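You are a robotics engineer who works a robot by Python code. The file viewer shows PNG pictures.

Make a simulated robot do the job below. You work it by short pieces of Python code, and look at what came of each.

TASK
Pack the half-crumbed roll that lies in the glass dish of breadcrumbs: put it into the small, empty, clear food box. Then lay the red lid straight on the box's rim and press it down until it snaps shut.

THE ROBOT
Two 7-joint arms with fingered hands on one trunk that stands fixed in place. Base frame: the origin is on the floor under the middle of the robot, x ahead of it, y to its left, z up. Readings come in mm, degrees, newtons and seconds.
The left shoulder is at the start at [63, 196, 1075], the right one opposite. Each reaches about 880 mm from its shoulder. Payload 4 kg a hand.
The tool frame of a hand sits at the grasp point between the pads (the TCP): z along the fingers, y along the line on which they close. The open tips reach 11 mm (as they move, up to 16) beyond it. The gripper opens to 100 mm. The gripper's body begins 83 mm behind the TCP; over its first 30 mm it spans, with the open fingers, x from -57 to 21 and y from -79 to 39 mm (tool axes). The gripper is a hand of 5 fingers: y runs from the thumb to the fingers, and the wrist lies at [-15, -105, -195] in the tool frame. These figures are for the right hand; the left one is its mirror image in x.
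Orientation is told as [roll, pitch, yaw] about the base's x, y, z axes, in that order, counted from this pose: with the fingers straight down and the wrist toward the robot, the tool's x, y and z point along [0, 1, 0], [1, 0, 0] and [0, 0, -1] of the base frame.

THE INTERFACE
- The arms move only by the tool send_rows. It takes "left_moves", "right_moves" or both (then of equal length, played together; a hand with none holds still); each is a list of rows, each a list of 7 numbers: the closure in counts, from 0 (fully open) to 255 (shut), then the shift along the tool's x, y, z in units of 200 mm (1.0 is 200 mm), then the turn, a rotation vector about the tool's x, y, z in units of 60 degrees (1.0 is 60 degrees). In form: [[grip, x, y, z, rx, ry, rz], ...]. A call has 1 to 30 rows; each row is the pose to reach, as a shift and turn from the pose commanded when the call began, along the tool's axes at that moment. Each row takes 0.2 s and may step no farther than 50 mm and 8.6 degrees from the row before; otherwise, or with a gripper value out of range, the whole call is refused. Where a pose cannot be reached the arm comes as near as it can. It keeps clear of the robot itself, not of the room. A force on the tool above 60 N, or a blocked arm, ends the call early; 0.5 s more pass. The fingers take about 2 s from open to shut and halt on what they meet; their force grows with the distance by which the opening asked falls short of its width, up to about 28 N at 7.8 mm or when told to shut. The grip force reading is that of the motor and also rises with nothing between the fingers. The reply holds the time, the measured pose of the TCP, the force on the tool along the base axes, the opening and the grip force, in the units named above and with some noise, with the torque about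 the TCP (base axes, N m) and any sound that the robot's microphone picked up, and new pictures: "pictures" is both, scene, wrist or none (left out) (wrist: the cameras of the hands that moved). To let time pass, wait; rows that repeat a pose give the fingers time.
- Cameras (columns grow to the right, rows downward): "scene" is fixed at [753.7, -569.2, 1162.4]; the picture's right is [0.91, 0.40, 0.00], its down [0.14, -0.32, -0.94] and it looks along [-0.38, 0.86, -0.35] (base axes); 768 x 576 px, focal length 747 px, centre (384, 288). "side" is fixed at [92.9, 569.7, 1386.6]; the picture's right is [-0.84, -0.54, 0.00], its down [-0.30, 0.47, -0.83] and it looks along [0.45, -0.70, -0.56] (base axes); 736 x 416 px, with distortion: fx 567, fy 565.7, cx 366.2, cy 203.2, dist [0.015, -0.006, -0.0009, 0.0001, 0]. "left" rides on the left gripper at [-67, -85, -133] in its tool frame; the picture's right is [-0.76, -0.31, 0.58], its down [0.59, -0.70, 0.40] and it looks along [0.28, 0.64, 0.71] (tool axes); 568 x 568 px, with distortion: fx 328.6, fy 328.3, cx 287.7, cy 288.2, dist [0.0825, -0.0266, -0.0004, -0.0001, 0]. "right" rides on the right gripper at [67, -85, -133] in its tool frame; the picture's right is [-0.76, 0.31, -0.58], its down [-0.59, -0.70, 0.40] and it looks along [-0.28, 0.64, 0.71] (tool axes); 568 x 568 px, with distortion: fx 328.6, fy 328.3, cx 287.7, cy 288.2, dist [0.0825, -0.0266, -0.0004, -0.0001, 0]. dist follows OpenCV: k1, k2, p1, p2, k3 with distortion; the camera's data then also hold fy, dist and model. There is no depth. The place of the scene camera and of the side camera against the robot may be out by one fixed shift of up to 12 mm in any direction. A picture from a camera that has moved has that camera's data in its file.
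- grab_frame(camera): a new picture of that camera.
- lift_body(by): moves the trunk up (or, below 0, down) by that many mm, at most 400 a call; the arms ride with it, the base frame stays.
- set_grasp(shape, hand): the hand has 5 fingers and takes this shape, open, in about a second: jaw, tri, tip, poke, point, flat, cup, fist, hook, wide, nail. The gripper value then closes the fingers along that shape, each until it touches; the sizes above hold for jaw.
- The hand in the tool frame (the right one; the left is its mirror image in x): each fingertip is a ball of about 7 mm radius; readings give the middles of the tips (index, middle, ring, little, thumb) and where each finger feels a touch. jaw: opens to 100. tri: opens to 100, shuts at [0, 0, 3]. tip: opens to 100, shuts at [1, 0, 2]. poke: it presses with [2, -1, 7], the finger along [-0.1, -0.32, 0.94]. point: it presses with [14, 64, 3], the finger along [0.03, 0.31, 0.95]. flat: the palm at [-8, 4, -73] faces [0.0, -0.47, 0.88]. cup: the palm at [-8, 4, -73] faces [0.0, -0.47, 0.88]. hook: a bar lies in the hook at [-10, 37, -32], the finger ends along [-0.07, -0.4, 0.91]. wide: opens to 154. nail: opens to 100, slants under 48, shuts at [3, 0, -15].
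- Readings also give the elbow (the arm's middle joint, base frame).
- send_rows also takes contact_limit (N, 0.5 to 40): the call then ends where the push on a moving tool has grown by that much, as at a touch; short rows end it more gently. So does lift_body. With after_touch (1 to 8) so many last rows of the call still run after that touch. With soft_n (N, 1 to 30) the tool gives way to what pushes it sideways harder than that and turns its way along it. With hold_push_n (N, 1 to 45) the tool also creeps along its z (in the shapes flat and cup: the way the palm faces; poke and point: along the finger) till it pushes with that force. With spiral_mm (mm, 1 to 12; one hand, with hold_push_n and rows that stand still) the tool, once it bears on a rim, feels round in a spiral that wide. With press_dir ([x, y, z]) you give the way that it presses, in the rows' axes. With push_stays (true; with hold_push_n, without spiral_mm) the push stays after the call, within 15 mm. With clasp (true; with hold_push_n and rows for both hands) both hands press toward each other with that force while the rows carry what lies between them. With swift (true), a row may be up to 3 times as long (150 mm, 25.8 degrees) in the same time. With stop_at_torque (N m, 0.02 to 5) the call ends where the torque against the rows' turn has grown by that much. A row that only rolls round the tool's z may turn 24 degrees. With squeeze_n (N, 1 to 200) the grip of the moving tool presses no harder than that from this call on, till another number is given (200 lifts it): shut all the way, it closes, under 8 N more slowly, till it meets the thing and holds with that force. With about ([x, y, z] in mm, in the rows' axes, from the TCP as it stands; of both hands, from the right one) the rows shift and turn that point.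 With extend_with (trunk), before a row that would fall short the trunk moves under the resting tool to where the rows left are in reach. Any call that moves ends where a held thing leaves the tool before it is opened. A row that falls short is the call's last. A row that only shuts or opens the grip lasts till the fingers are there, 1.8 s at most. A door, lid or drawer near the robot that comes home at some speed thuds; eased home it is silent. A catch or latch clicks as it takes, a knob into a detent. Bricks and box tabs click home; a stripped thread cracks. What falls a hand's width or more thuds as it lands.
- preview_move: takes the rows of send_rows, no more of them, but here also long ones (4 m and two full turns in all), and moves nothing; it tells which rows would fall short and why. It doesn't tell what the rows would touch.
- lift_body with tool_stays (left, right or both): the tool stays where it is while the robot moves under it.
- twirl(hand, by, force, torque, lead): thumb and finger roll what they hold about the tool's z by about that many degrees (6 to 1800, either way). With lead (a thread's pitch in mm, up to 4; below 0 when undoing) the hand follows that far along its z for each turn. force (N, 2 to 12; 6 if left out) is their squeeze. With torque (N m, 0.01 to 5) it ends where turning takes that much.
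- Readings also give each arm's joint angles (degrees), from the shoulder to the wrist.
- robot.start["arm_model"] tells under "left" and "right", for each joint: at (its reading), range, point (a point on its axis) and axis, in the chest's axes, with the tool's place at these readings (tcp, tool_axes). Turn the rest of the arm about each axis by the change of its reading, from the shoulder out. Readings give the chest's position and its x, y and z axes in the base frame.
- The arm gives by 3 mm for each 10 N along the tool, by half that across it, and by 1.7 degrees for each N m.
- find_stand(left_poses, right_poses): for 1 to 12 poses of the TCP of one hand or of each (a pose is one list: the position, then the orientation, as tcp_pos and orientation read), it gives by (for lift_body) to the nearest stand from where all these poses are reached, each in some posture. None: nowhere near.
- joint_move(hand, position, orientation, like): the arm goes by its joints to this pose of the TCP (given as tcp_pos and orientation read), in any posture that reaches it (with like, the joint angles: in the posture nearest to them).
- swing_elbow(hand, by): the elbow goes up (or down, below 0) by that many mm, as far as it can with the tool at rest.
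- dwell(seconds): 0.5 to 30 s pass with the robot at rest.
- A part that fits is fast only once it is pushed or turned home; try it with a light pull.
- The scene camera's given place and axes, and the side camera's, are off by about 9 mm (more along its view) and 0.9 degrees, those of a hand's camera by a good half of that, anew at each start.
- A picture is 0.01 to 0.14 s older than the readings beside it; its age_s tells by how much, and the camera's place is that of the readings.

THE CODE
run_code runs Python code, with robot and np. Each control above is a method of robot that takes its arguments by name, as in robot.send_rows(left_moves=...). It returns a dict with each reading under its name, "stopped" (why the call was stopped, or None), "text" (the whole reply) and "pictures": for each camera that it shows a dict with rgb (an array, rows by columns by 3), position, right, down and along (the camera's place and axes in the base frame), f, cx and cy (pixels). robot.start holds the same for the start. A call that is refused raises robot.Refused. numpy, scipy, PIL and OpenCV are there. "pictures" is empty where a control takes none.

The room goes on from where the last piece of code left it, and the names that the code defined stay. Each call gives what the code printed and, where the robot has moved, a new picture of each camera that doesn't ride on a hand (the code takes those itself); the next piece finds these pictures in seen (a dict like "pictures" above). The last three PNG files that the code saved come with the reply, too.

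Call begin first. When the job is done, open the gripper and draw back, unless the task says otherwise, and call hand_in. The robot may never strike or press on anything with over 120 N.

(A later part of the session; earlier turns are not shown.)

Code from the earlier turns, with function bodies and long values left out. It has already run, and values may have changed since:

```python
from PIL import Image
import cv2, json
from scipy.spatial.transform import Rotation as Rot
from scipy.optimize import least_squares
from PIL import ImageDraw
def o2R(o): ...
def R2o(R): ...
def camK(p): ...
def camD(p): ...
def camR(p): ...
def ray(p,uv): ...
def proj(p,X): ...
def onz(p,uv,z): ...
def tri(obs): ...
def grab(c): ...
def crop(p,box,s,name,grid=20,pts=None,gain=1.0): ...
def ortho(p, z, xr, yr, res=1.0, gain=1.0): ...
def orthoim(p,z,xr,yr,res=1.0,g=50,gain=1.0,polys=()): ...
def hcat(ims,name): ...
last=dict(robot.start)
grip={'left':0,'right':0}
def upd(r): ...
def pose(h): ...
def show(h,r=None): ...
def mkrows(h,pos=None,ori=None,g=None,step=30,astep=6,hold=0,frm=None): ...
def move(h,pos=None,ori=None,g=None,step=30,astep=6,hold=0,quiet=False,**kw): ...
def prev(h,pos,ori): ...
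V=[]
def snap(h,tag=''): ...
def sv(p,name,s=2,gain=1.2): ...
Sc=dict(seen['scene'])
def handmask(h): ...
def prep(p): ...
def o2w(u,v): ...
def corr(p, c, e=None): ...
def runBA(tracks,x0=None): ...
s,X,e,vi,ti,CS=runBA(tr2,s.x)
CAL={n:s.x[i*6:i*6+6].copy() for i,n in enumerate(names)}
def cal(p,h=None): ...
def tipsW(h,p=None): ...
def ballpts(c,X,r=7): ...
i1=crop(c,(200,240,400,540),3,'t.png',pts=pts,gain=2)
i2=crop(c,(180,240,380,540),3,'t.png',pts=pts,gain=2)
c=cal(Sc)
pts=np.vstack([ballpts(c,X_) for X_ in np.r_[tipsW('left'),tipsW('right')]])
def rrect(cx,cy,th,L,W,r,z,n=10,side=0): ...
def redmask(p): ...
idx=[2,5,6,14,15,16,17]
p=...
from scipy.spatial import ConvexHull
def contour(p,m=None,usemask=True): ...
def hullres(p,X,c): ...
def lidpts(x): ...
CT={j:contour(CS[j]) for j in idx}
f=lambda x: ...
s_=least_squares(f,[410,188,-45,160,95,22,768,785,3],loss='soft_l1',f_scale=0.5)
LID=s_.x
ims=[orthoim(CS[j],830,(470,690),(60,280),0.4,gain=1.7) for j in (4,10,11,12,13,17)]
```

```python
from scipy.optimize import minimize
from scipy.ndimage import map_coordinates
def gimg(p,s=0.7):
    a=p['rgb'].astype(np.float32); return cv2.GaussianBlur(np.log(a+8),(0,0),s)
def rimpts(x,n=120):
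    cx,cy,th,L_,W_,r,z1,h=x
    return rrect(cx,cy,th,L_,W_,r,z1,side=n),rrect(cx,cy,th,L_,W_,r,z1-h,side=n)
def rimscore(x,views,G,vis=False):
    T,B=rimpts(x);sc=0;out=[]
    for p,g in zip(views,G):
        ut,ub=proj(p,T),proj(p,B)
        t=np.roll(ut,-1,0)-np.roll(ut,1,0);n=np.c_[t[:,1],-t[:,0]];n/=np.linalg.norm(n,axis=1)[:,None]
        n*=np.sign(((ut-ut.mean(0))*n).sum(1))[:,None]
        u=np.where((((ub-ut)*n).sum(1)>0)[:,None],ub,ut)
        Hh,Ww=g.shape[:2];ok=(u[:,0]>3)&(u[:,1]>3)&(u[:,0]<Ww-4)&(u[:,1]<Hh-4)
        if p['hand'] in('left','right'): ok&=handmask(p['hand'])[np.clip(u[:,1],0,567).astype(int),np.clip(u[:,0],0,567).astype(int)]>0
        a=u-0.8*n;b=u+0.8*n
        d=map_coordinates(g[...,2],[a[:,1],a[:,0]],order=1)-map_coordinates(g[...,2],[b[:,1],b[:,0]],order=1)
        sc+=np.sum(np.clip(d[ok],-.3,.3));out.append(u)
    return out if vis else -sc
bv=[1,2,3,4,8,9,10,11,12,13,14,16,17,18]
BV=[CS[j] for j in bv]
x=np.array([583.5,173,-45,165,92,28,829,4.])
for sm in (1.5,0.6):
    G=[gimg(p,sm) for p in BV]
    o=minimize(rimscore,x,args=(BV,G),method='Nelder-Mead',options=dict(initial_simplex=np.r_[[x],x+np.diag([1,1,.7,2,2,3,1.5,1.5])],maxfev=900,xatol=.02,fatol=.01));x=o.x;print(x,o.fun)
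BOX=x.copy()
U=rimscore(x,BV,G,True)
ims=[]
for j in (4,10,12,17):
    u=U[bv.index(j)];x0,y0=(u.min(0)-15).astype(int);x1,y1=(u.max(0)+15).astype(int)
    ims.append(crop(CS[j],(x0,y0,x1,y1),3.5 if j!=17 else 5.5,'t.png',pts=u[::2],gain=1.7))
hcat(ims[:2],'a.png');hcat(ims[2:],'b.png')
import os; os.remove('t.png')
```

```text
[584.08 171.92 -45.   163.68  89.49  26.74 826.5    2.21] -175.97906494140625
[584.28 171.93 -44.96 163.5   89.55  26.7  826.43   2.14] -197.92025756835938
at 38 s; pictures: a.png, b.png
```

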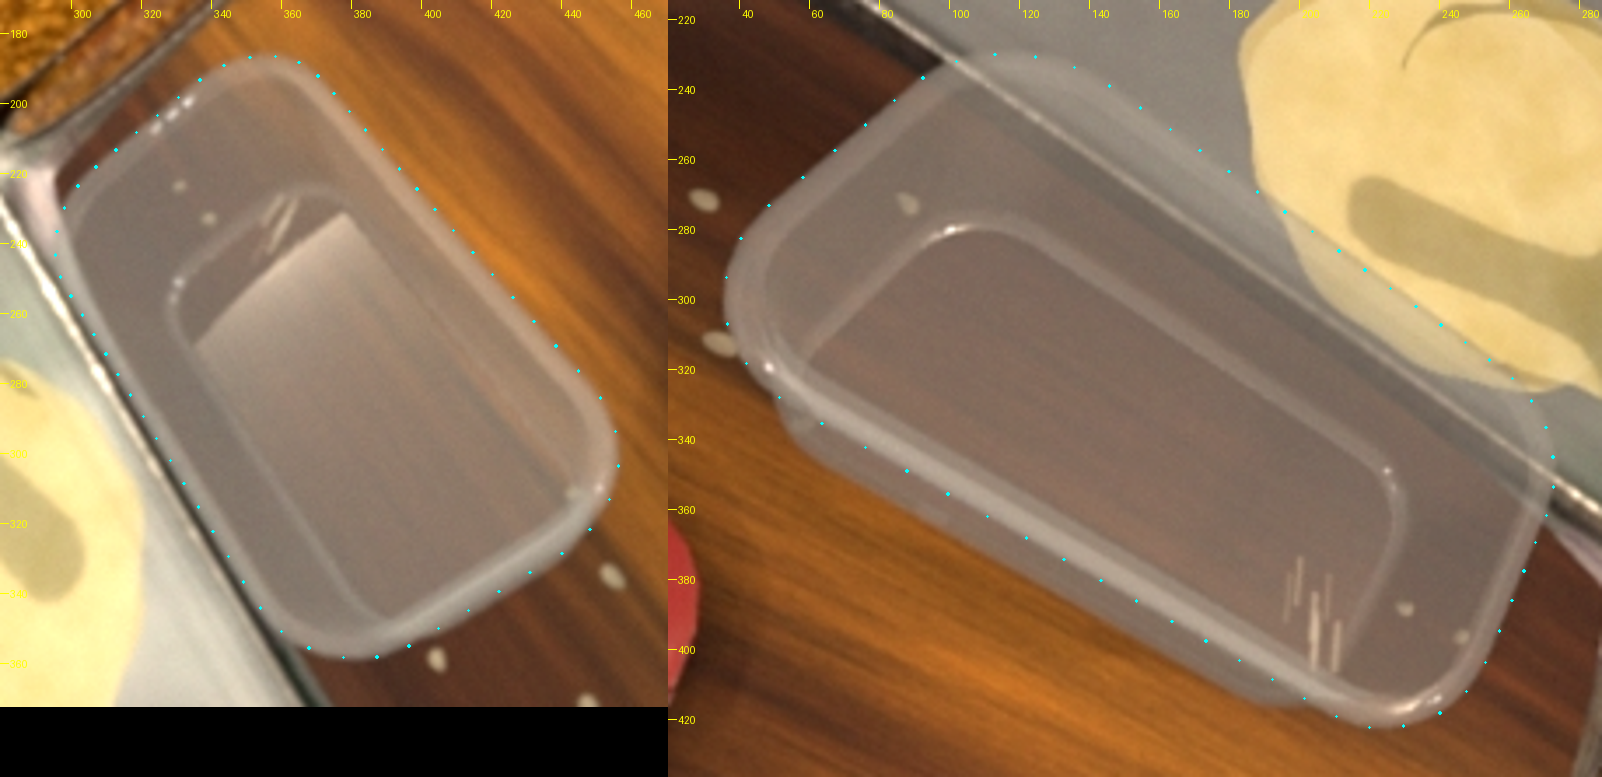

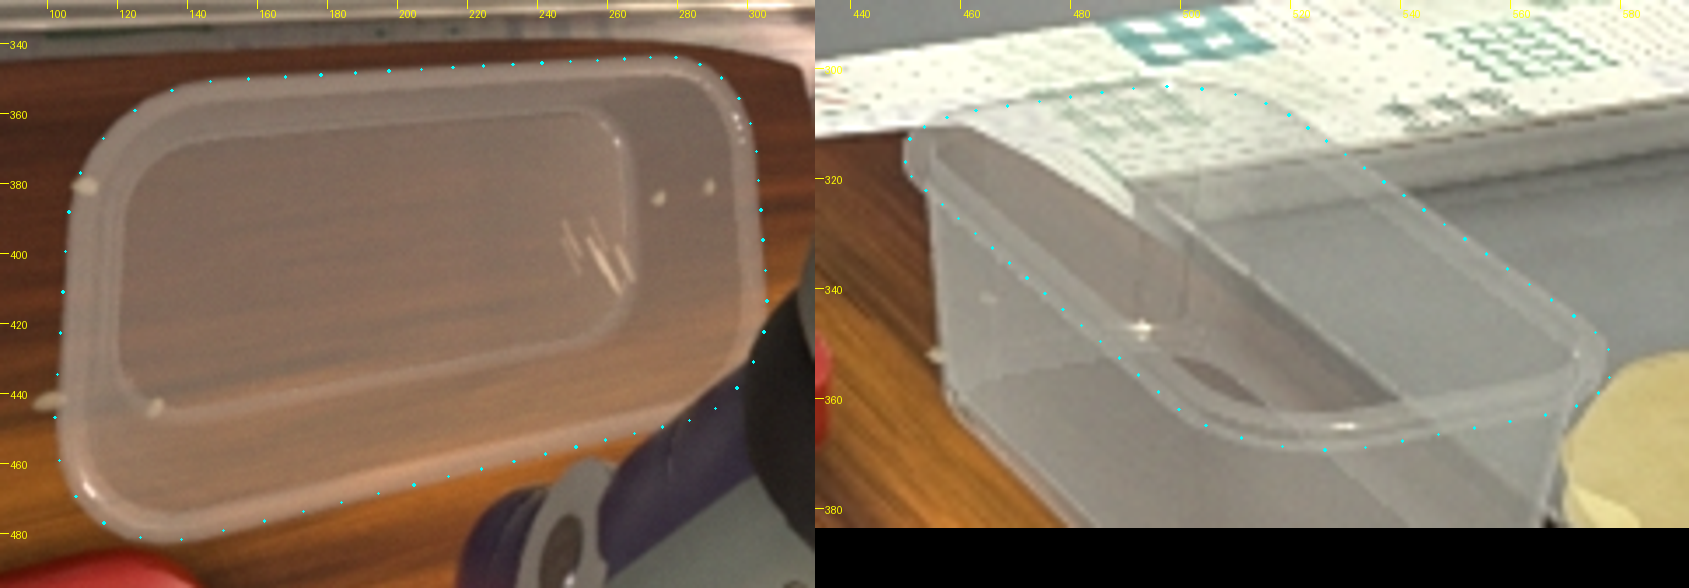

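```python
ims=[]
for j in (8,7,4,17):
    u=proj(CS[j],[675,-60,780])[0].astype(int); h=75 if j in(8,17) else 60
    ims.append(crop(CS[j],(u[0]-h,u[1]-h,u[0]+h,u[1]+h),750/2/h,'c.png',gain=1.5,grid=10))
hcat(ims[:2],'a.png');hcat(ims[2:],'b.png')
Xd=X[(np.linalg.norm(X[:,:2]-[675,-60],axis=1)<60)];print(Xd)
hcat([orthoim(CS[j],780,(590,770),(-150,30),0.33,gain=1.5,g=20) for j in (8,7,4)],'c.png')
```

```text
[[ 702.8   -79.41  778.73]
 [ 650.26  -31.36  780.8 ]
 [ 682.95  -94.18  781.15]
 [ 655.95  -66.38  780.23]
 [ 700.97  -98.78  779.05]
 [ 711.69  -88.59  779.35]
 [ 687.3   -36.53  776.68]
 [ 727.71  -81.4   778.55]
 [ 726.12  -43.95  777.88]
 [ 675.17  -77.1   779.84]
 [ 731.07  -62.14  777.32]
 [ 710.86  -55.67  777.29]
 [ 661.93  -52.51  778.37]
 [ 647.41  -46.14  778.2 ]
 [ 709.11  -36.64  776.6 ]
 [ 697.23  -28.19  776.  ]
 [ 685.7   -79.37  778.33]
 [ 640.03  -54.41  778.57]
 [ 719.41  -72.89  778.34]
 [ 666.48  -67.93  780.  ]
 [ 696.32  -46.9   774.64]
 [ 727.27  -88.73  777.55]
 [ 724.69  -30.14  778.43]
 [ 680.19  -22.61  776.32]
 [ 718.06  -54.8   776.75]
 [ 667.18  -34.43  774.11]
 [ 669.03  -41.78  778.72]
 [ 679.28  -93.26  796.74]
 [ 711.03  -85.88  779.26]
 [ 674.16  -84.35  791.15]
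 [ 652.55  -26.84  775.82]
 [ 696.94  -87.01  779.92]
 [ 658.77  -45.96  775.48]
 [ 643.09  -23.93  772.93]
 [ 723.95  -55.72  778.29]
 [ 718.2   -35.54  779.34]
 [ 703.98  -96.36  780.48]
 [ 719.01  -78.87  778.52]
 [ 706.31  -93.44  779.32]
 [ 686.54   -9.9   779.63]
 [ 701.05 -106.09  797.66]
 [ 715.59  -81.25  778.8 ]
 [ 677.13  -68.96  780.11]
 [ 691.17  -94.87  778.52]
 [ 666.34  -40.25  776.02]
 [ 715.08  -80.71  779.43]
 [ 689.15  -31.43  775.57]]
at 38 s; pictures: a.png, b.png, c.png
```

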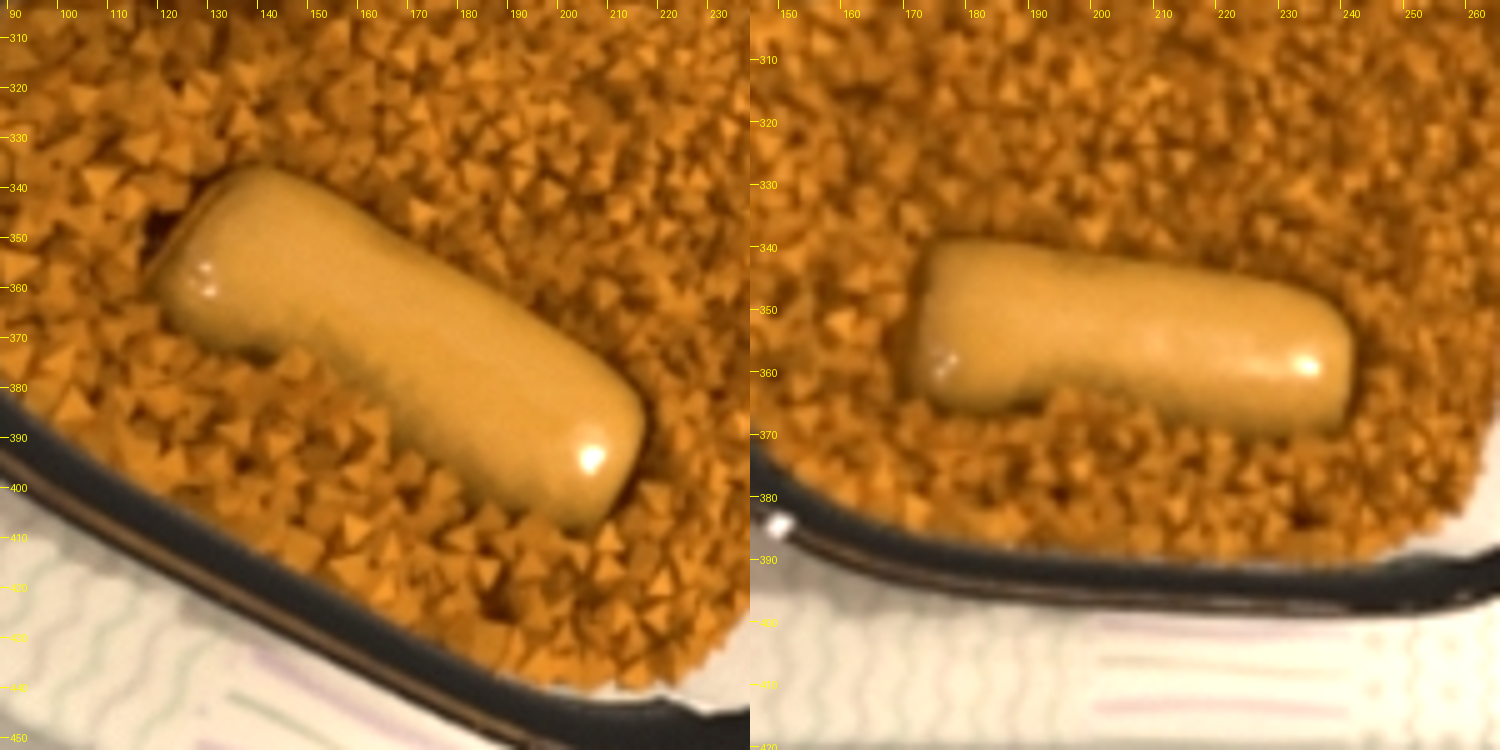

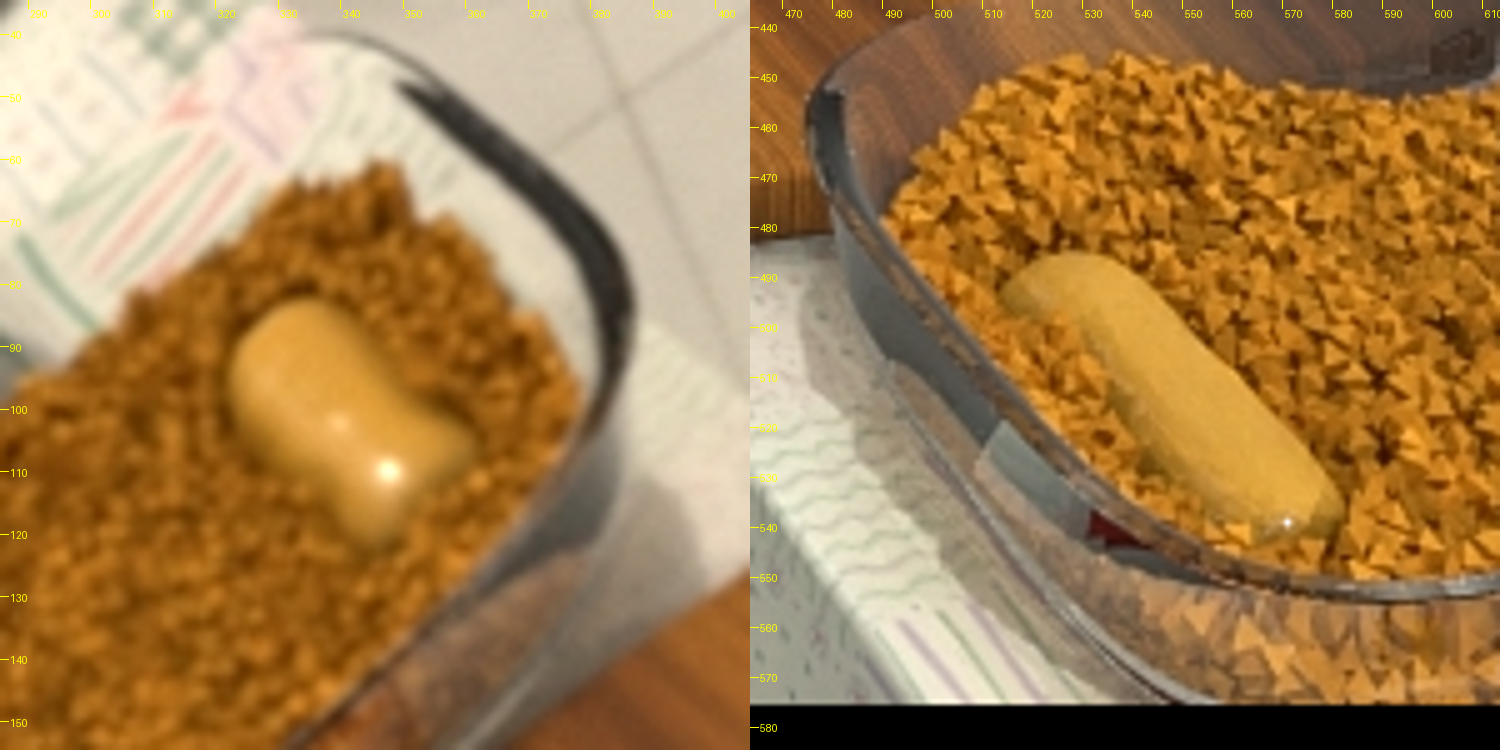

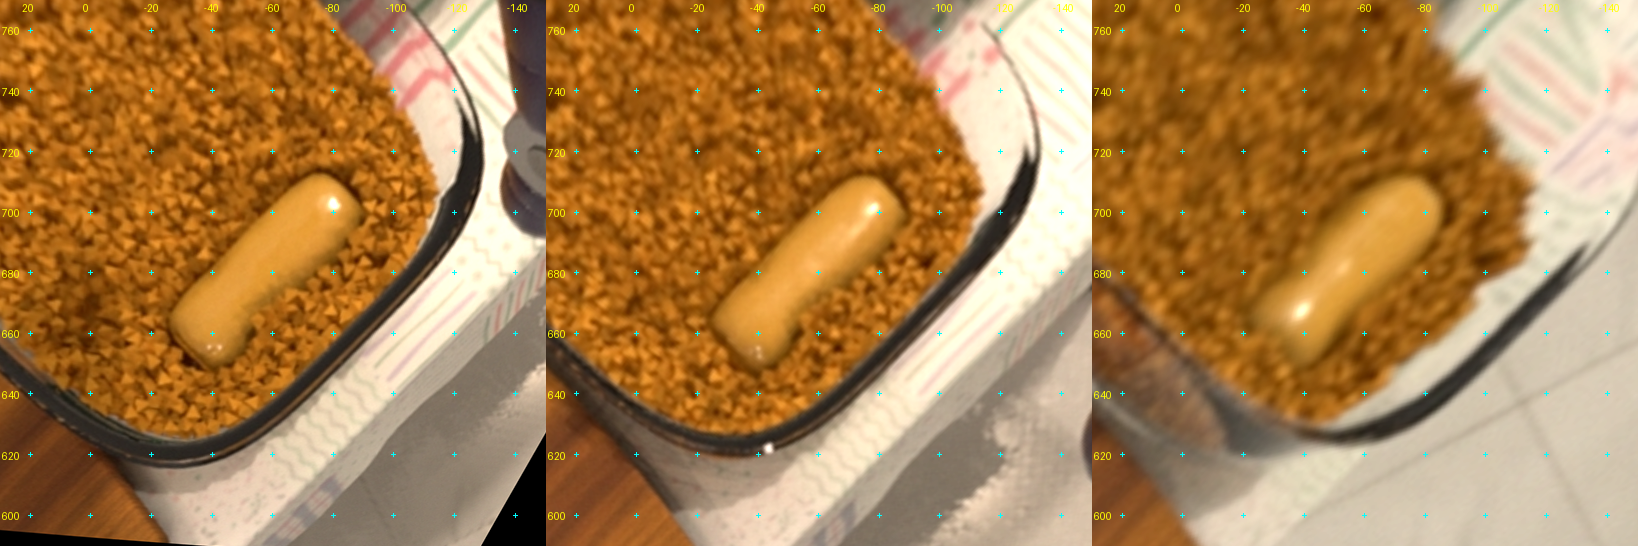

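```python
move('right',[600,-120,1000],[0,0,16])
def prof(name=None,s=2.2):
    upd(robot.dwell(seconds=0.5)); p=cal(dict(grab('scene'),hand='scene')); t,R=pose('right')
    ys=np.arange(-110,90,1/s);zs=np.arange(-140,30,1/s);Y,Z=np.meshgrid(ys,zs)
    W=t+Y.ravel()[:,None]*R[:,1]+Z.ravel()[:,None]*R[:,2]
    Xc=(W-p['position'])@camR(p);u=Xc[:,0]/Xc[:,2]*p['f']+p['cx'];v=Xc[:,1]/Xc[:,2]*p['f']+p['cy']
    a=cv2.remap(p['rgb'],u.reshape(Y.shape).astype(np.float32),v.reshape(Y.shape).astype(np.float32),cv2.INTER_CUBIC)
    im=Image.fromarray(np.clip(a*1.5,0,255).astype(np.uint8));d=ImageDraw.Draw(im)
    for y in range(-100,90,20):
        for z in range(-120,30,20):
            d.ellipse([(y+110)*s-1,(z+140)*s-1,(y+110)*s+1,(z+140)*s+1],fill=(0,255,255))
        d.text(((y+110)*s-6,2),str(y),fill=(255,255,0))
    for z in range(-120,30,20): d.text((2,(z+140)*s-5),str(z),fill=(255,255,0))
    print(last['right_shape'],last['right_gripper_width'],last['right_fingertips'])
    return im
ims=[]
for sh in ('jaw','tri','tip'):
    upd(robot.set_grasp(shape=sh,hand='right'));grip['right']=0
    move('right',g=160,hold=3,quiet=True); ims.append(prof())
hcat(ims,'a.png')
ims=[]
for sh,g in (('nail',160),('wide',70),('jaw',0)):
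    upd(robot.set_grasp(shape=sh,hand='right'));grip['right']=0
    move('right',g=g,hold=3,quiet=True); ims.append(prof())
hcat(ims,'b.png')
```

```text
right pos [ 600.4 -120.4 1000.1] ori [ 0.2  0.1 16. ] F [-0.5  1.2  0.3] T [-0.07, 0.03, 0.03] w 100.0 ff 0.0 stop None
jaw 38.9 [[6.5, 26.3, 3.5], [-10.3, 26.0, 3.7], [-26.8, 27.0, 1.6], [-43.1, 27.6, -12.3], [0.2, -26.9, 2.3]]
tri 36.8 [[9.9, 24.5, 3.6], [-9.8, 24.6, 3.7], [-23.2, -16.9, -41.1], [-32.2, -15.8, -49.6], [-0.5, -27.3, 2.6]]
tip 35.4 [[0.4, 24.8, 4.2], [-8.8, -12.3, -32.3], [-23.4, -17.0, -41.2], [-32.2, -15.8, -49.6], [-0.1, -26.9, 3.4]]
nail 36.8 [[2.0, 25.7, -13.2], [-8.3, -11.0, -31.7], [-23.4, -17.0, -41.2], [-32.2, -15.8, -49.6], [2.5, -26.3, -13.7]]
wide 111.7 [[5.8, 60.4, -3.7], [-11.0, 63.3, 0.1], [-26.9, 64.2, -3.3], [-42.9, 59.1, -25.1], [-0.3, -64.8, 0.1]]
jaw 99.1 [[6.5, 56.2, -0.9], [-11.3, 57.3, 3.8], [-27.2, 58.7, -0.2], [-42.7, 53.7, -20.7], [-0.1, -57.9, 2.9]]
at 65 s; pictures: scene, side, a.png, b.png
```

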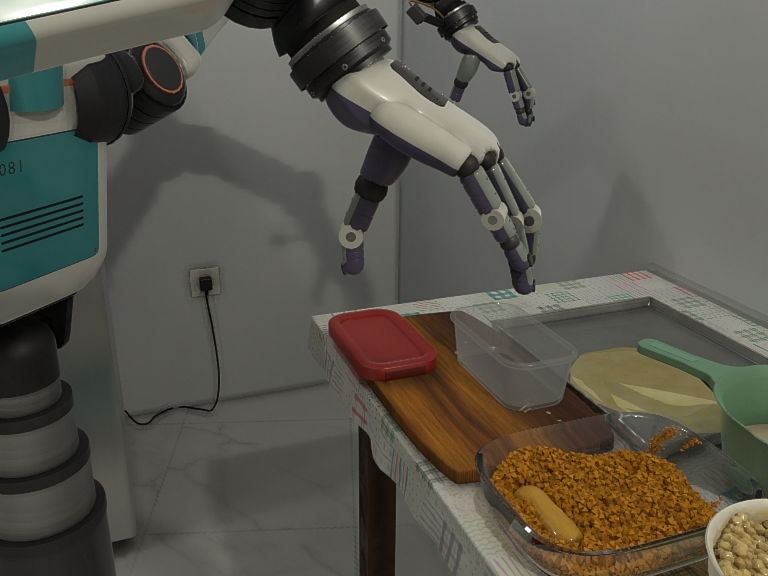

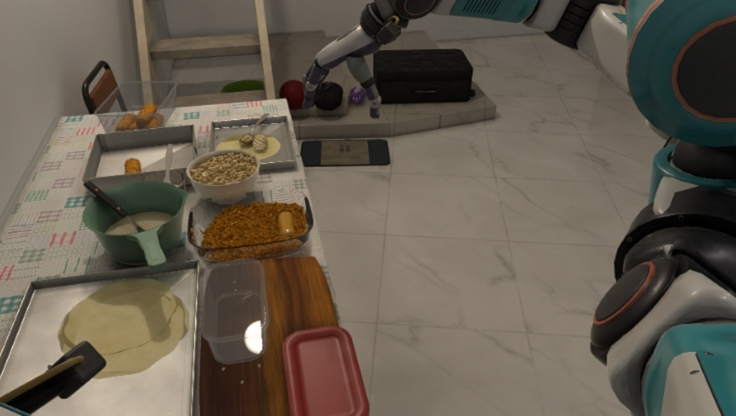

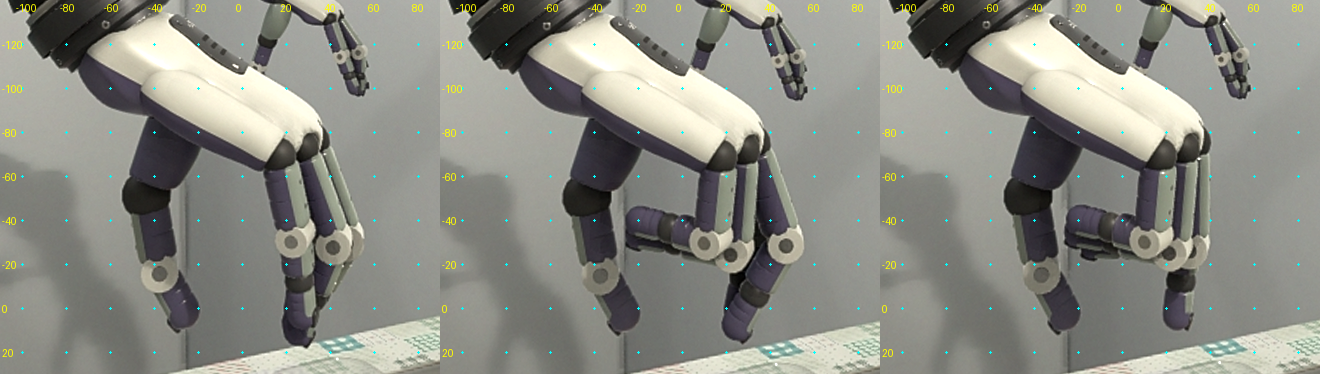

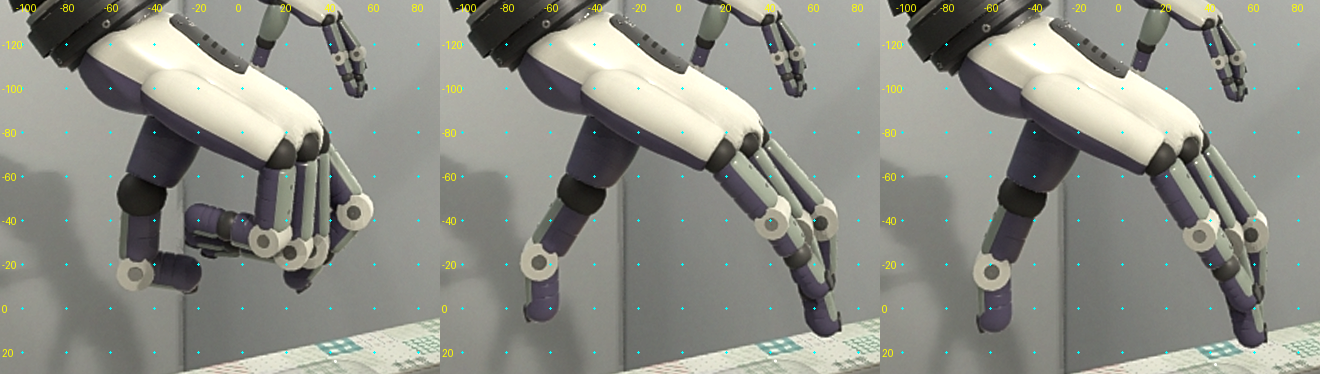

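```python
def ab(X): X=np.array(X,float); return np.stack([(X[...,0]-X[...,1])/2**.5,(X[...,0]+X[...,1])/2**.5,X[...,2]],-1)
def xy(a,b,z): return np.array([(a+b)/2**.5,(b-a)/2**.5,z])
o8=[(100+(X_-57)/5,310+(Y_-37)/5) for X_,Y_ in [(300,182),(400,243),(500,300),(580,352),(620,381),(645,425),(630,480),(255,166),(200,205),(165,255)]]
o7=[(150+(X_-778)/6.25,310+(Y_-59)/6.25) for X_,Y_ in [(980,237),(1100,256),(1200,268),(1280,283),(1335,305),(1355,350),(1350,400),(935,240),(915,300),(905,360)]]
o17=[(470+(X_-783)/5,440+(Y_-27)/5) for X_,Y_ in [(1140,277),(1200,345),(1260,412),(1320,475),(1085,254),(1030,265),(1003,295)]]
o4=[(290+(X_-28)/6.25,40+(Y_-35)/6.25) for X_,Y_ in [(310,297),(360,335),(392,380),(232,380),(250,430),(265,313)]]
def rollpts(x):
    a,b,z,th,L_,ry,rz,e=x;P=[]
    for sgn in(-1,1):
        for t in np.linspace(0,np.pi/2,5):
            k=1-e/ry*(1-np.cos(t))
            for ph in np.linspace(0,2*np.pi,24,endpoint=False):
                P.append((sgn*(L_/2-e+e*np.sin(t)),ry*k*np.cos(ph),rz*k*np.sin(ph)))
    P=np.array(P)@Rot.from_euler('z',th,degrees=True).as_matrix().T
    return P+xy(a,b,z)
f=lambda x:np.concatenate([hullres(CS[j],rollpts(x),np.array(o))-.5 for j,o in((8,o8),(7,o7),(17,o17),(4,o4))]+[[(x[5]-13)*.3,(x[6]-12)*.3,(x[7]-8)*.2]])
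s_=least_squares(f,[522,440,777,-45,76,13,12,8]);print(s_.x,s_.fun);ROLL=s_.x;print(xy(*ROLL[:3]))
print(robot.find_stand(left_poses=[[680,-58,775,0,0,-45],[680,-58,900,0,0,-45],[577,165,780,0,0,-45],[577,165,900,0,0,-45]])['text'])
move('right',[480,-300,1000],[0,0,10])
prev('left',[577,165,950],[0,0,-45]);prev('left',[680,-58,775],[0,0,-45]);
```

```text
[523.29 442.49 774.04 -45.    74.44  12.99   6.6    5.1 ] [-0.08 -0.04  0.68  0.16 -0.61 -0.4   0.94 -0.53  0.57 -0.05  1.09  0.92  1.39  0.91 -0.49  0.09 -0.15  0.51 -1.64 -1.11 -0.38 -0.92 -1.33 -1.19  0.28  1.4
  1.08 -0.3   0.14 -1.43 -1.2   0.73  0.33 -0.   -1.62 -0.58]
[682.91 -57.14 774.04]
by: -200.0
right pos [ 478.4 -297.3  996.5] ori [ 0.  -0.2 10.4] F [-0.9  0.8 -0.9] T [-0.01, 0.05, 0.03] w 99.1 ff 0.1 stop None
every row is in reach
left fingertips at the last pose, as now bent (base frame): [[613.0, 121.0, 950.0], [627.0, 132.0, 946.0], [640.0, 143.0, 950.0], [647.0, 157.0, 971.0], [538.0, 205.0, 947.0]]
every row is in reach
left fingertips at the last pose, as now bent (base frame): [[717.0, -101.0, 775.0], [730.0, -91.0, 771.0], [743.0, -79.0, 775.0], [751.0, -66.0, 796.0], [641.0, -17.0, 772.0]]
at 67 s; pictures: scene, side
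```

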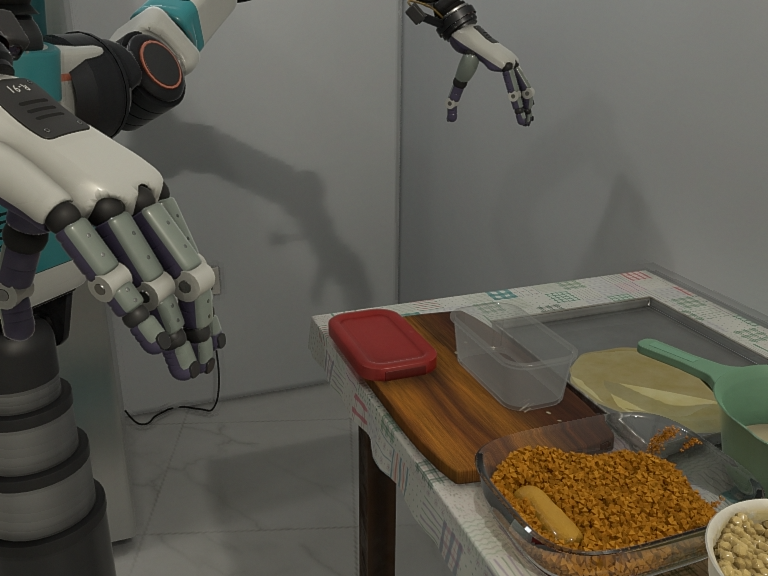

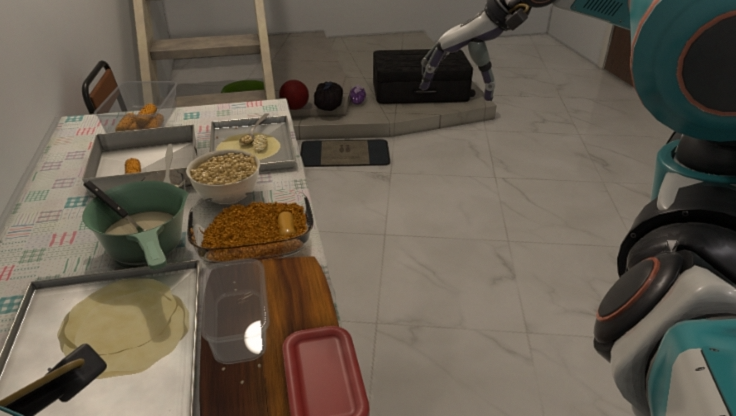

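```python
upd(robot.set_grasp(shape='tri',hand='left'));grip['left']=0
move('left',[577,165,960],[0,0,-45])
move('left',[682,-57,900],[0,0,-45])
pa=cal(snap('left'))
move('left',[682,-57,840],[0,0,-45])
pb=cal(snap('left'))
print(last['left_fingertips'],last['left_joint angles'],last['left_elbow'])
hcat([Image.fromarray(pa['rgb']),Image.fromarray(pb['rgb'])],'a.png')
u=proj(pb,xy(*ROLL[:3]))[0].astype(int)
crop(pb,(u[0]-90,u[1]-90,u[0]+90,u[1]+90),5,'b.png',gain=1.5,grid=10,pts=proj(pb,rollpts(ROLL))[::2])
```

```text
left pos [578.  166.8 958.6] ori [  0.   -0.1 -44.8] F [0.3 0.4 0.1] T [-0.01, 0.02, 0.03] w 99.9 ff 0.1 stop None
left pos [636.1  38.5 926.1] ori [  0.1  -0.1 -45.3] F [-0.3  0.  -0.4] T [0.0, -0.01, 0.01] w 99.9 ff 0.0 stop None
left pos [635.7  38.  923.3] ori [  0.1  -0.1 -45.2] F [ 0.2  0.1 -0.2] T [0.0, -0.01, 0.0] w 99.9 ff 0.1 stop None
[[-8.5, 55.0, -0.2], [9.7, 56.9, 3.5], [24.3, -17.2, -40.2], [33.9, -15.8, -48.9], [0.4, -58.1, 2.3]] [-65.8, 146.8, 76.0, 88.9, 96.2, -48.4, 11.2] [359.2, 359.5, 1138.6]
at 76 s; pictures: scene, side, a.png, b.png
```

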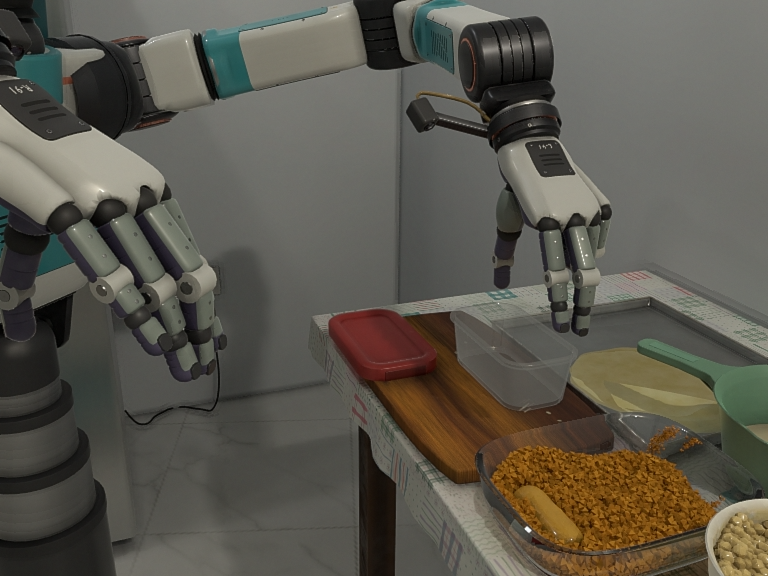

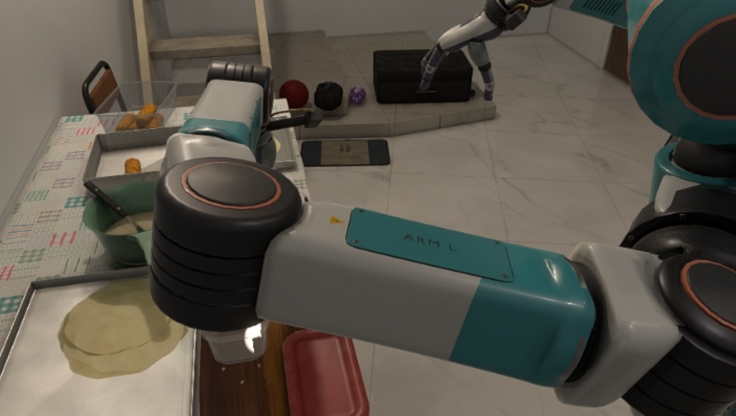

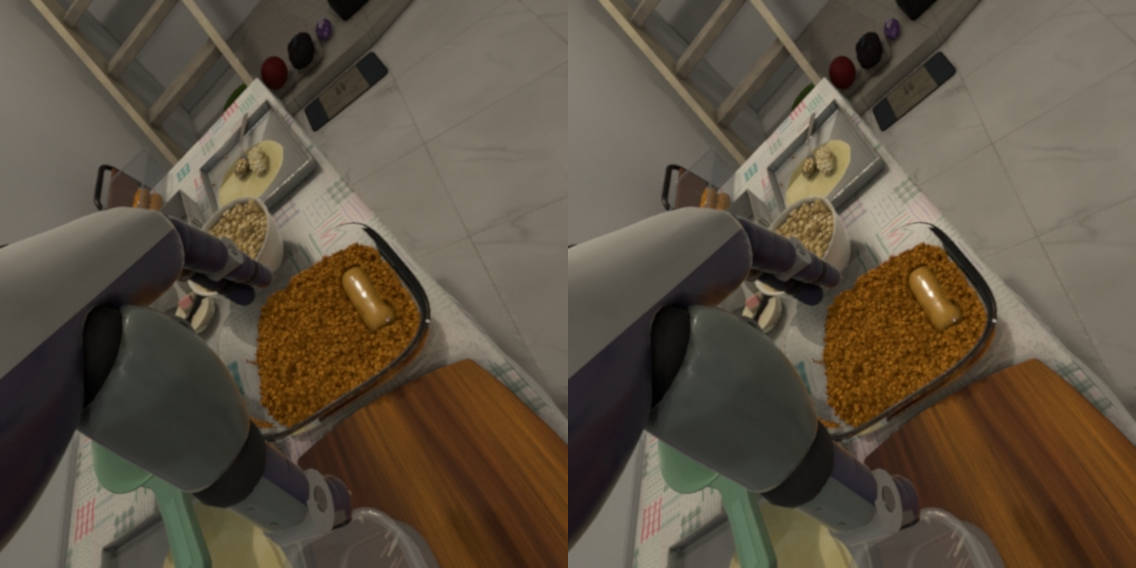

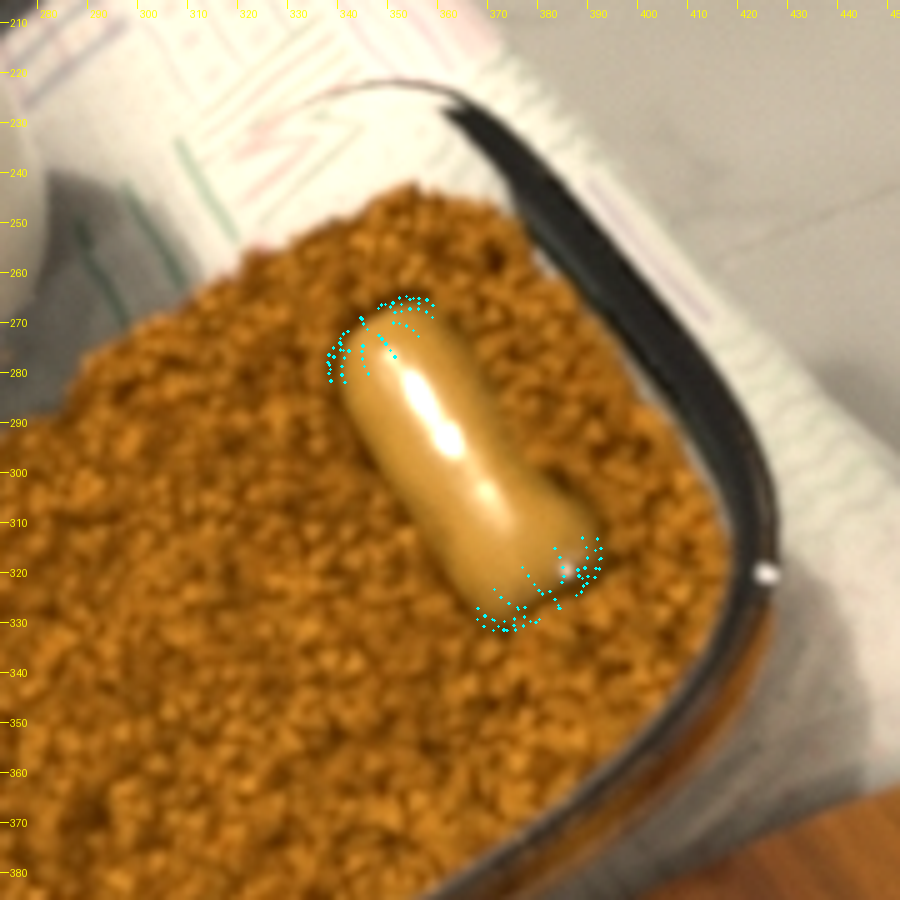

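```python
move('left',[560,200,1020],[0,0,-35])
print(last['left_joint angles'],last['left_elbow'])
r=upd(robot.swing_elbow(hand='left',by=-200));print(r['text'])
```

```text
left pos [ 559.8  198.  1019.3] ori [ -0.2  -0.3 -35. ] F [ 0.2 -0.2 -1. ] T [0.03, -0.01, -0.02] w 99.9 ff 0.1 stop None
[-45.0, 121.9, 68.4, 105.5, 103.7, -58.0, 11.4] [237.9, 471.8, 1178.7]
clock: 78.6
left_tcp_pos: [559.6, 197.5, 1019.1]
left_orientation: [-0.2, -0.2, -35.0]
left_force: [0.2, 0.6, -0.3]
left_ft_torque: [0.02, 0.03, -0.02]
left_gripper_width: 99.9
left_finger_force: 0.1
left_shape: tri
left_fingertips: [[-8.5, 55.0, -0.2], [9.7, 56.9, 3.5], [24.3, -17.2, -40.2], [33.9, -15.8, -48.9], [0.4, -58.1, 2.3]]
left_joint angles: [-60.1, 120.3, 89.1, 105.4, 97.1, -67.4, 13.2]
left_elbow: [253.4, 476.3, 1131.2]
left hand out of reach, approached as far as the arm can: row 1
right_tcp_pos: [479.0, -299.0, 997.7]
right_orientation: [-0.1, 0.1, 10.3]
right_force: [0.2, -0.4, 0.1]
right_ft_torque: [-0.01, 0.0, -0.03]
right_gripper_width: 99.1
right_finger_force: 0.1
right_shape: jaw
right_fingertips: [[6.5, 56.2, -0.9], [-11.3, 57.3, 3.8], [-27.2, 58.7, -0.2], [-42.7, 53.7, -20.7], [-0.1, -57.9, 2.9]]
right_joint angles: [117.8, 80.1, -85.7, 124.0, 84.6, -76.7, 35.3]
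right_elbow: [148.5, -530.7, 1093.1]
trunk travel left (down, up): [-265.0, 481.0]
chest position: [47.8, 0.3, 1064.8]
chest axes: [[0.9878, -0.0007, -0.1556], [0.0007, 1.0, 0.0001], [0.1556, -0.0002, 0.9878]]
at 79 s; pictures: scene, side
```

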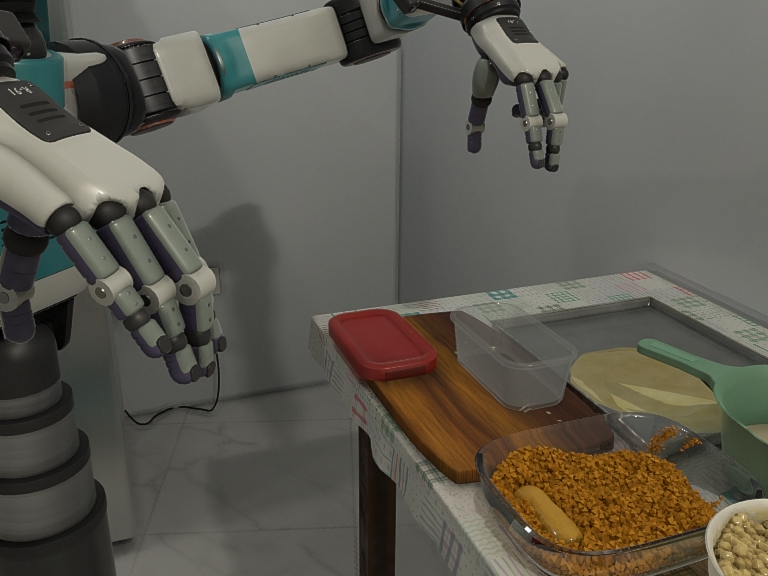

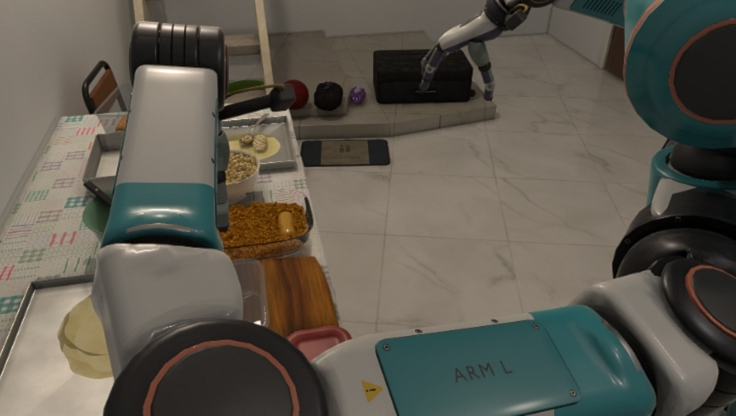

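```python
move('left',[470,330,1040],[0,0,-20])
j=last['left_joint angles'];print(j,last['left_elbow'])
like=[j[0]+180,180-j[1],j[2]-180]+list(j[3:])
like=[min(like[0],100),like[1],max(like[2],-75)]+list(j[3:]);print(like)
try:
    r=upd(robot.joint_move(hand='left',position=[520,280,1040],orientation=[0,0,-20],like=like));show('left');print(last['left_joint angles'],last['left_elbow'])
except robot.Refused as e: print('refused',e)
```

```text
left pos [ 470.8  331.5 1040.7] ori [  0.2   0.  -19.8] F [-0.1 -0.3  0. ] T [0.02, 0.0, 0.02] w 99.9 ff 0.0 stop None
[-39.9, 97.8, 76.8, 116.2, 97.4, -76.7, 16.2] [128.0, 529.9, 1107.3]
[100, 82.2, -75, 116.2, 97.4, -76.7, 16.2]
left pos [ 523.3  281.4 1039. ] ori [ -0.2   0.1 -19.8] F [ 0.5 -0.6  0.1] T [-0.01, 0.02, 0.01] w 99.9 ff 0.1 stop None
[-36.3, 110.1, 66.5, 111.4, 97.4, -67.7, 22.0] [174.4, 509.5, 1152.0]
at 86 s; pictures: scene, side
```

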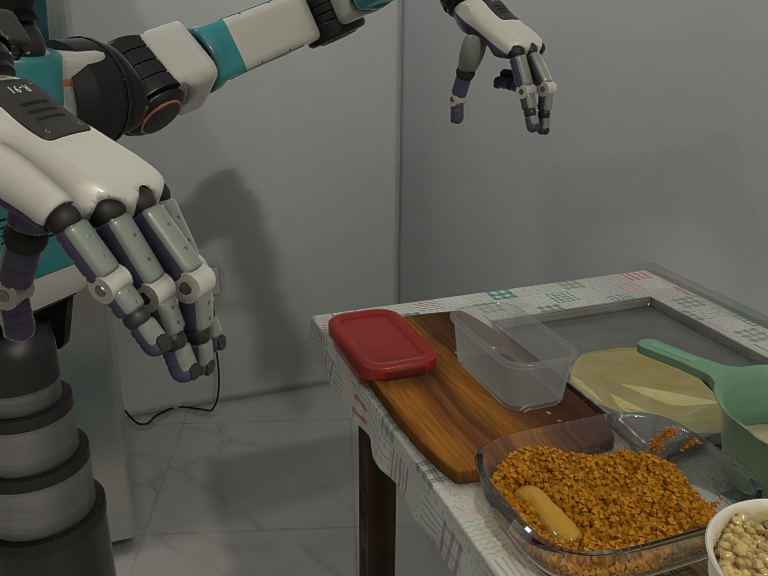

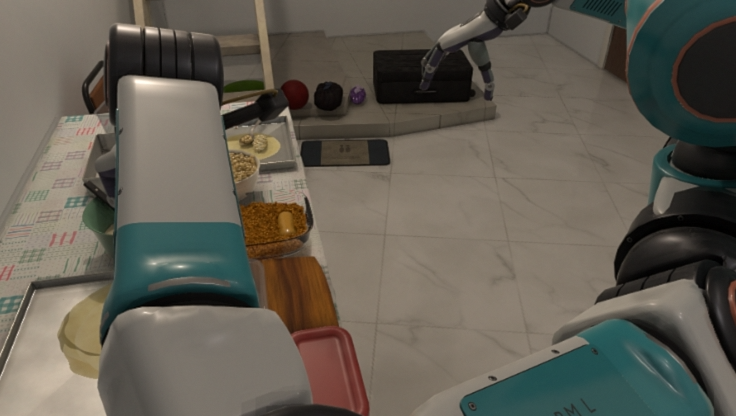

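```python
AM=robot.start['arm_model']
def fk(h,q,full=False):
    m=AM[h];R=np.eye(3);t=np.zeros(3);pts=[]
    for i in range(7):
        a=np.array(m['axis'][i]);a=a/np.linalg.norm(a);p=np.array(m['point'][i]);pts.append(R@p+t)
        Ri=Rot.from_rotvec(a*(q[i]-m['at'][i]),degrees=True).as_matrix()
        t=t+R@(p-Ri@p);R=R@Ri
    C=np.array(last['chest axes']).T;c=np.array(last['chest position'])
    P=c+C@(R@m['tcp']+t);Rt=C@R@np.array(m['tool_axes']).T
    return (P,Rt,c+np.array(pts)@C.T) if full else (P,Rt)
def ik(h,pos,ori,q0,w=0.02):
    Rt=o2R(ori);rg=np.array(AM[h]['range'])
    def f(q):
        P,R=fk(h,q);return np.r_[P-pos,5*Rot.from_matrix(Rt.T@R).as_rotvec(degrees=True),w*(q-q0)]
    s=least_squares(f,np.clip(q0,rg[:,0]+1,rg[:,1]-1),bounds=(rg[:,0],rg[:,1]));return s.x,np.linalg.norm(s.fun[:6])
q=np.array(last['left_joint angles']);P,R=fk('left',q);print(P,R2o(R))
qn=np.array([77,54,-17,106,64,-100,25.])
for pos,ori in [([520,280,1040],[0,0,-20]),([470,330,1040],[0,0,-20]),([440,380,1020],[0,0,-30])]:
    q1,e=ik('left',pos,ori,qn);print(q1,e)
    print(np.array([fk('left',q+(q1-q)*t)[0] for t in np.linspace(0,1,7)]).round())
for pos in ([682,-57,900],[682,-57,770],[577,165,780]):
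    q1,e=ik('left',pos,[0,0,-45],qn);print(pos,q1,e,fk('left',q1,True)[2][3])
```

```text
[ 522.13  280.92 1040.62] [ -0.08  -0.04 -19.86]
[  72.08   53.26  -20.3   111.91   73.65 -105.55   19.23] 0.0009961067715895233
[[ 522.  281. 1041.]
 [ 495.  372. 1050.]
 [ 469.  425. 1037.]
 [ 461.  434. 1012.]
 [ 475.  406.  997.]
 [ 500.  350. 1005.]
 [ 520.  280. 1040.]]
[  61.5    63.04   -7.81  116.66   81.65 -104.72   16.2 ] 0.00556809934581881
[[ 522.  281. 1041.]
 [ 494.  355. 1054.]
 [ 466.  403. 1050.]
 [ 448.  420. 1036.]
 [ 447.  409. 1024.]
 [ 457.  376. 1023.]
 [ 470.  330. 1040.]]
[  47.19   56.93   14.62  113.97   83.1  -114.     -2.  ] 0.010194011086721523
[[ 522.  281. 1041.]
 [ 491.  361. 1057.]
 [ 457.  414. 1056.]
 [ 432.  440. 1041.]
 [ 422.  440. 1023.]
 [ 426.  418. 1014.]
 [ 440.  380. 1020.]]
[682, -57, 900] [ 78.7    6.74 -46.08  69.17  52.58 -80.4   -0.09] 0.011653582897061473 [395.84 215.42 965.57]
[682, -57, 770] [ 67.58   7.24 -49.19  66.43  48.01 -68.21  -3.81] 0.012301763720893932 [370.02 217.33 902.76]
[577, 165, 780] [ 49.13  41.8  -35.   103.    62.34 -74.41  -7.38] 0.005704518140757691 [258.09 412.56 876.01]
at 86 s; pictures: none, as the robot has not moved
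```

```python
q1,e=ik('left',[470,330,1040],[0,0,-20],qn)
try:
    r=upd(robot.joint_move(hand='left',position=[470,330,1040],orientation=[0,0,-20],like=[float(v) for v in q1]));show('left');print(r['text'])
except robot.Refused as e: print('refused',e)
```

```text
left pos [ 469.1  331.  1040.6] ori [  0.1   0.  -20. ] F [-0.2  0.1  0.7] T [-0.01, 0.01, 0.01] w 99.9 ff 0.0 stop None
clock: 91.4
left_tcp_pos: [469.1, 331.0, 1040.6]
left_orientation: [0.1, 0.0, -20.0]
left_force: [-0.2, 0.1, 0.7]
left_ft_torque: [-0.01, 0.01, 0.01]
left_gripper_width: 99.9
left_finger_force: 0.0
left_shape: tri
left_fingertips: [[-8.5, 55.0, -0.2], [9.7, 56.9, 3.5], [24.3, -17.2, -40.2], [33.9, -15.8, -48.9], [0.4, -58.1, 2.3]]
left_joint angles: [70.4, 74.8, -24.8, 116.7, 88.7, -91.6, 17.0]
left_elbow: [169.0, 523.5, 1041.0]
right_tcp_pos: [478.9, -298.0, 999.1]
right_orientation: [-0.1, 0.1, 10.3]
right_force: [-0.3, 0.2, 0.3]
right_ft_torque: [-0.02, 0.01, -0.01]
right_gripper_width: 99.1
right_finger_force: 0.0
right_shape: jaw
right_fingertips: [[6.5, 56.2, -0.9], [-11.3, 57.3, 3.8], [-27.2, 58.7, -0.2], [-42.7, 53.7, -20.7], [-0.1, -57.9, 2.9]]
right_joint angles: [112.5, 80.1, -80.7, 124.1, 83.8, -77.1, 35.3]
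right_elbow: [149.3, -529.7, 1090.7]
trunk travel left (down, up): [-263.0, 484.0]
chest position: [45.3, 0.4, 1068.9]
chest axes: [[0.9885, -0.0001, -0.1514], [0.0001, 1.0, 0.0], [0.1514, 0.0, 0.9885]]
at 91 s; pictures: scene, side
```

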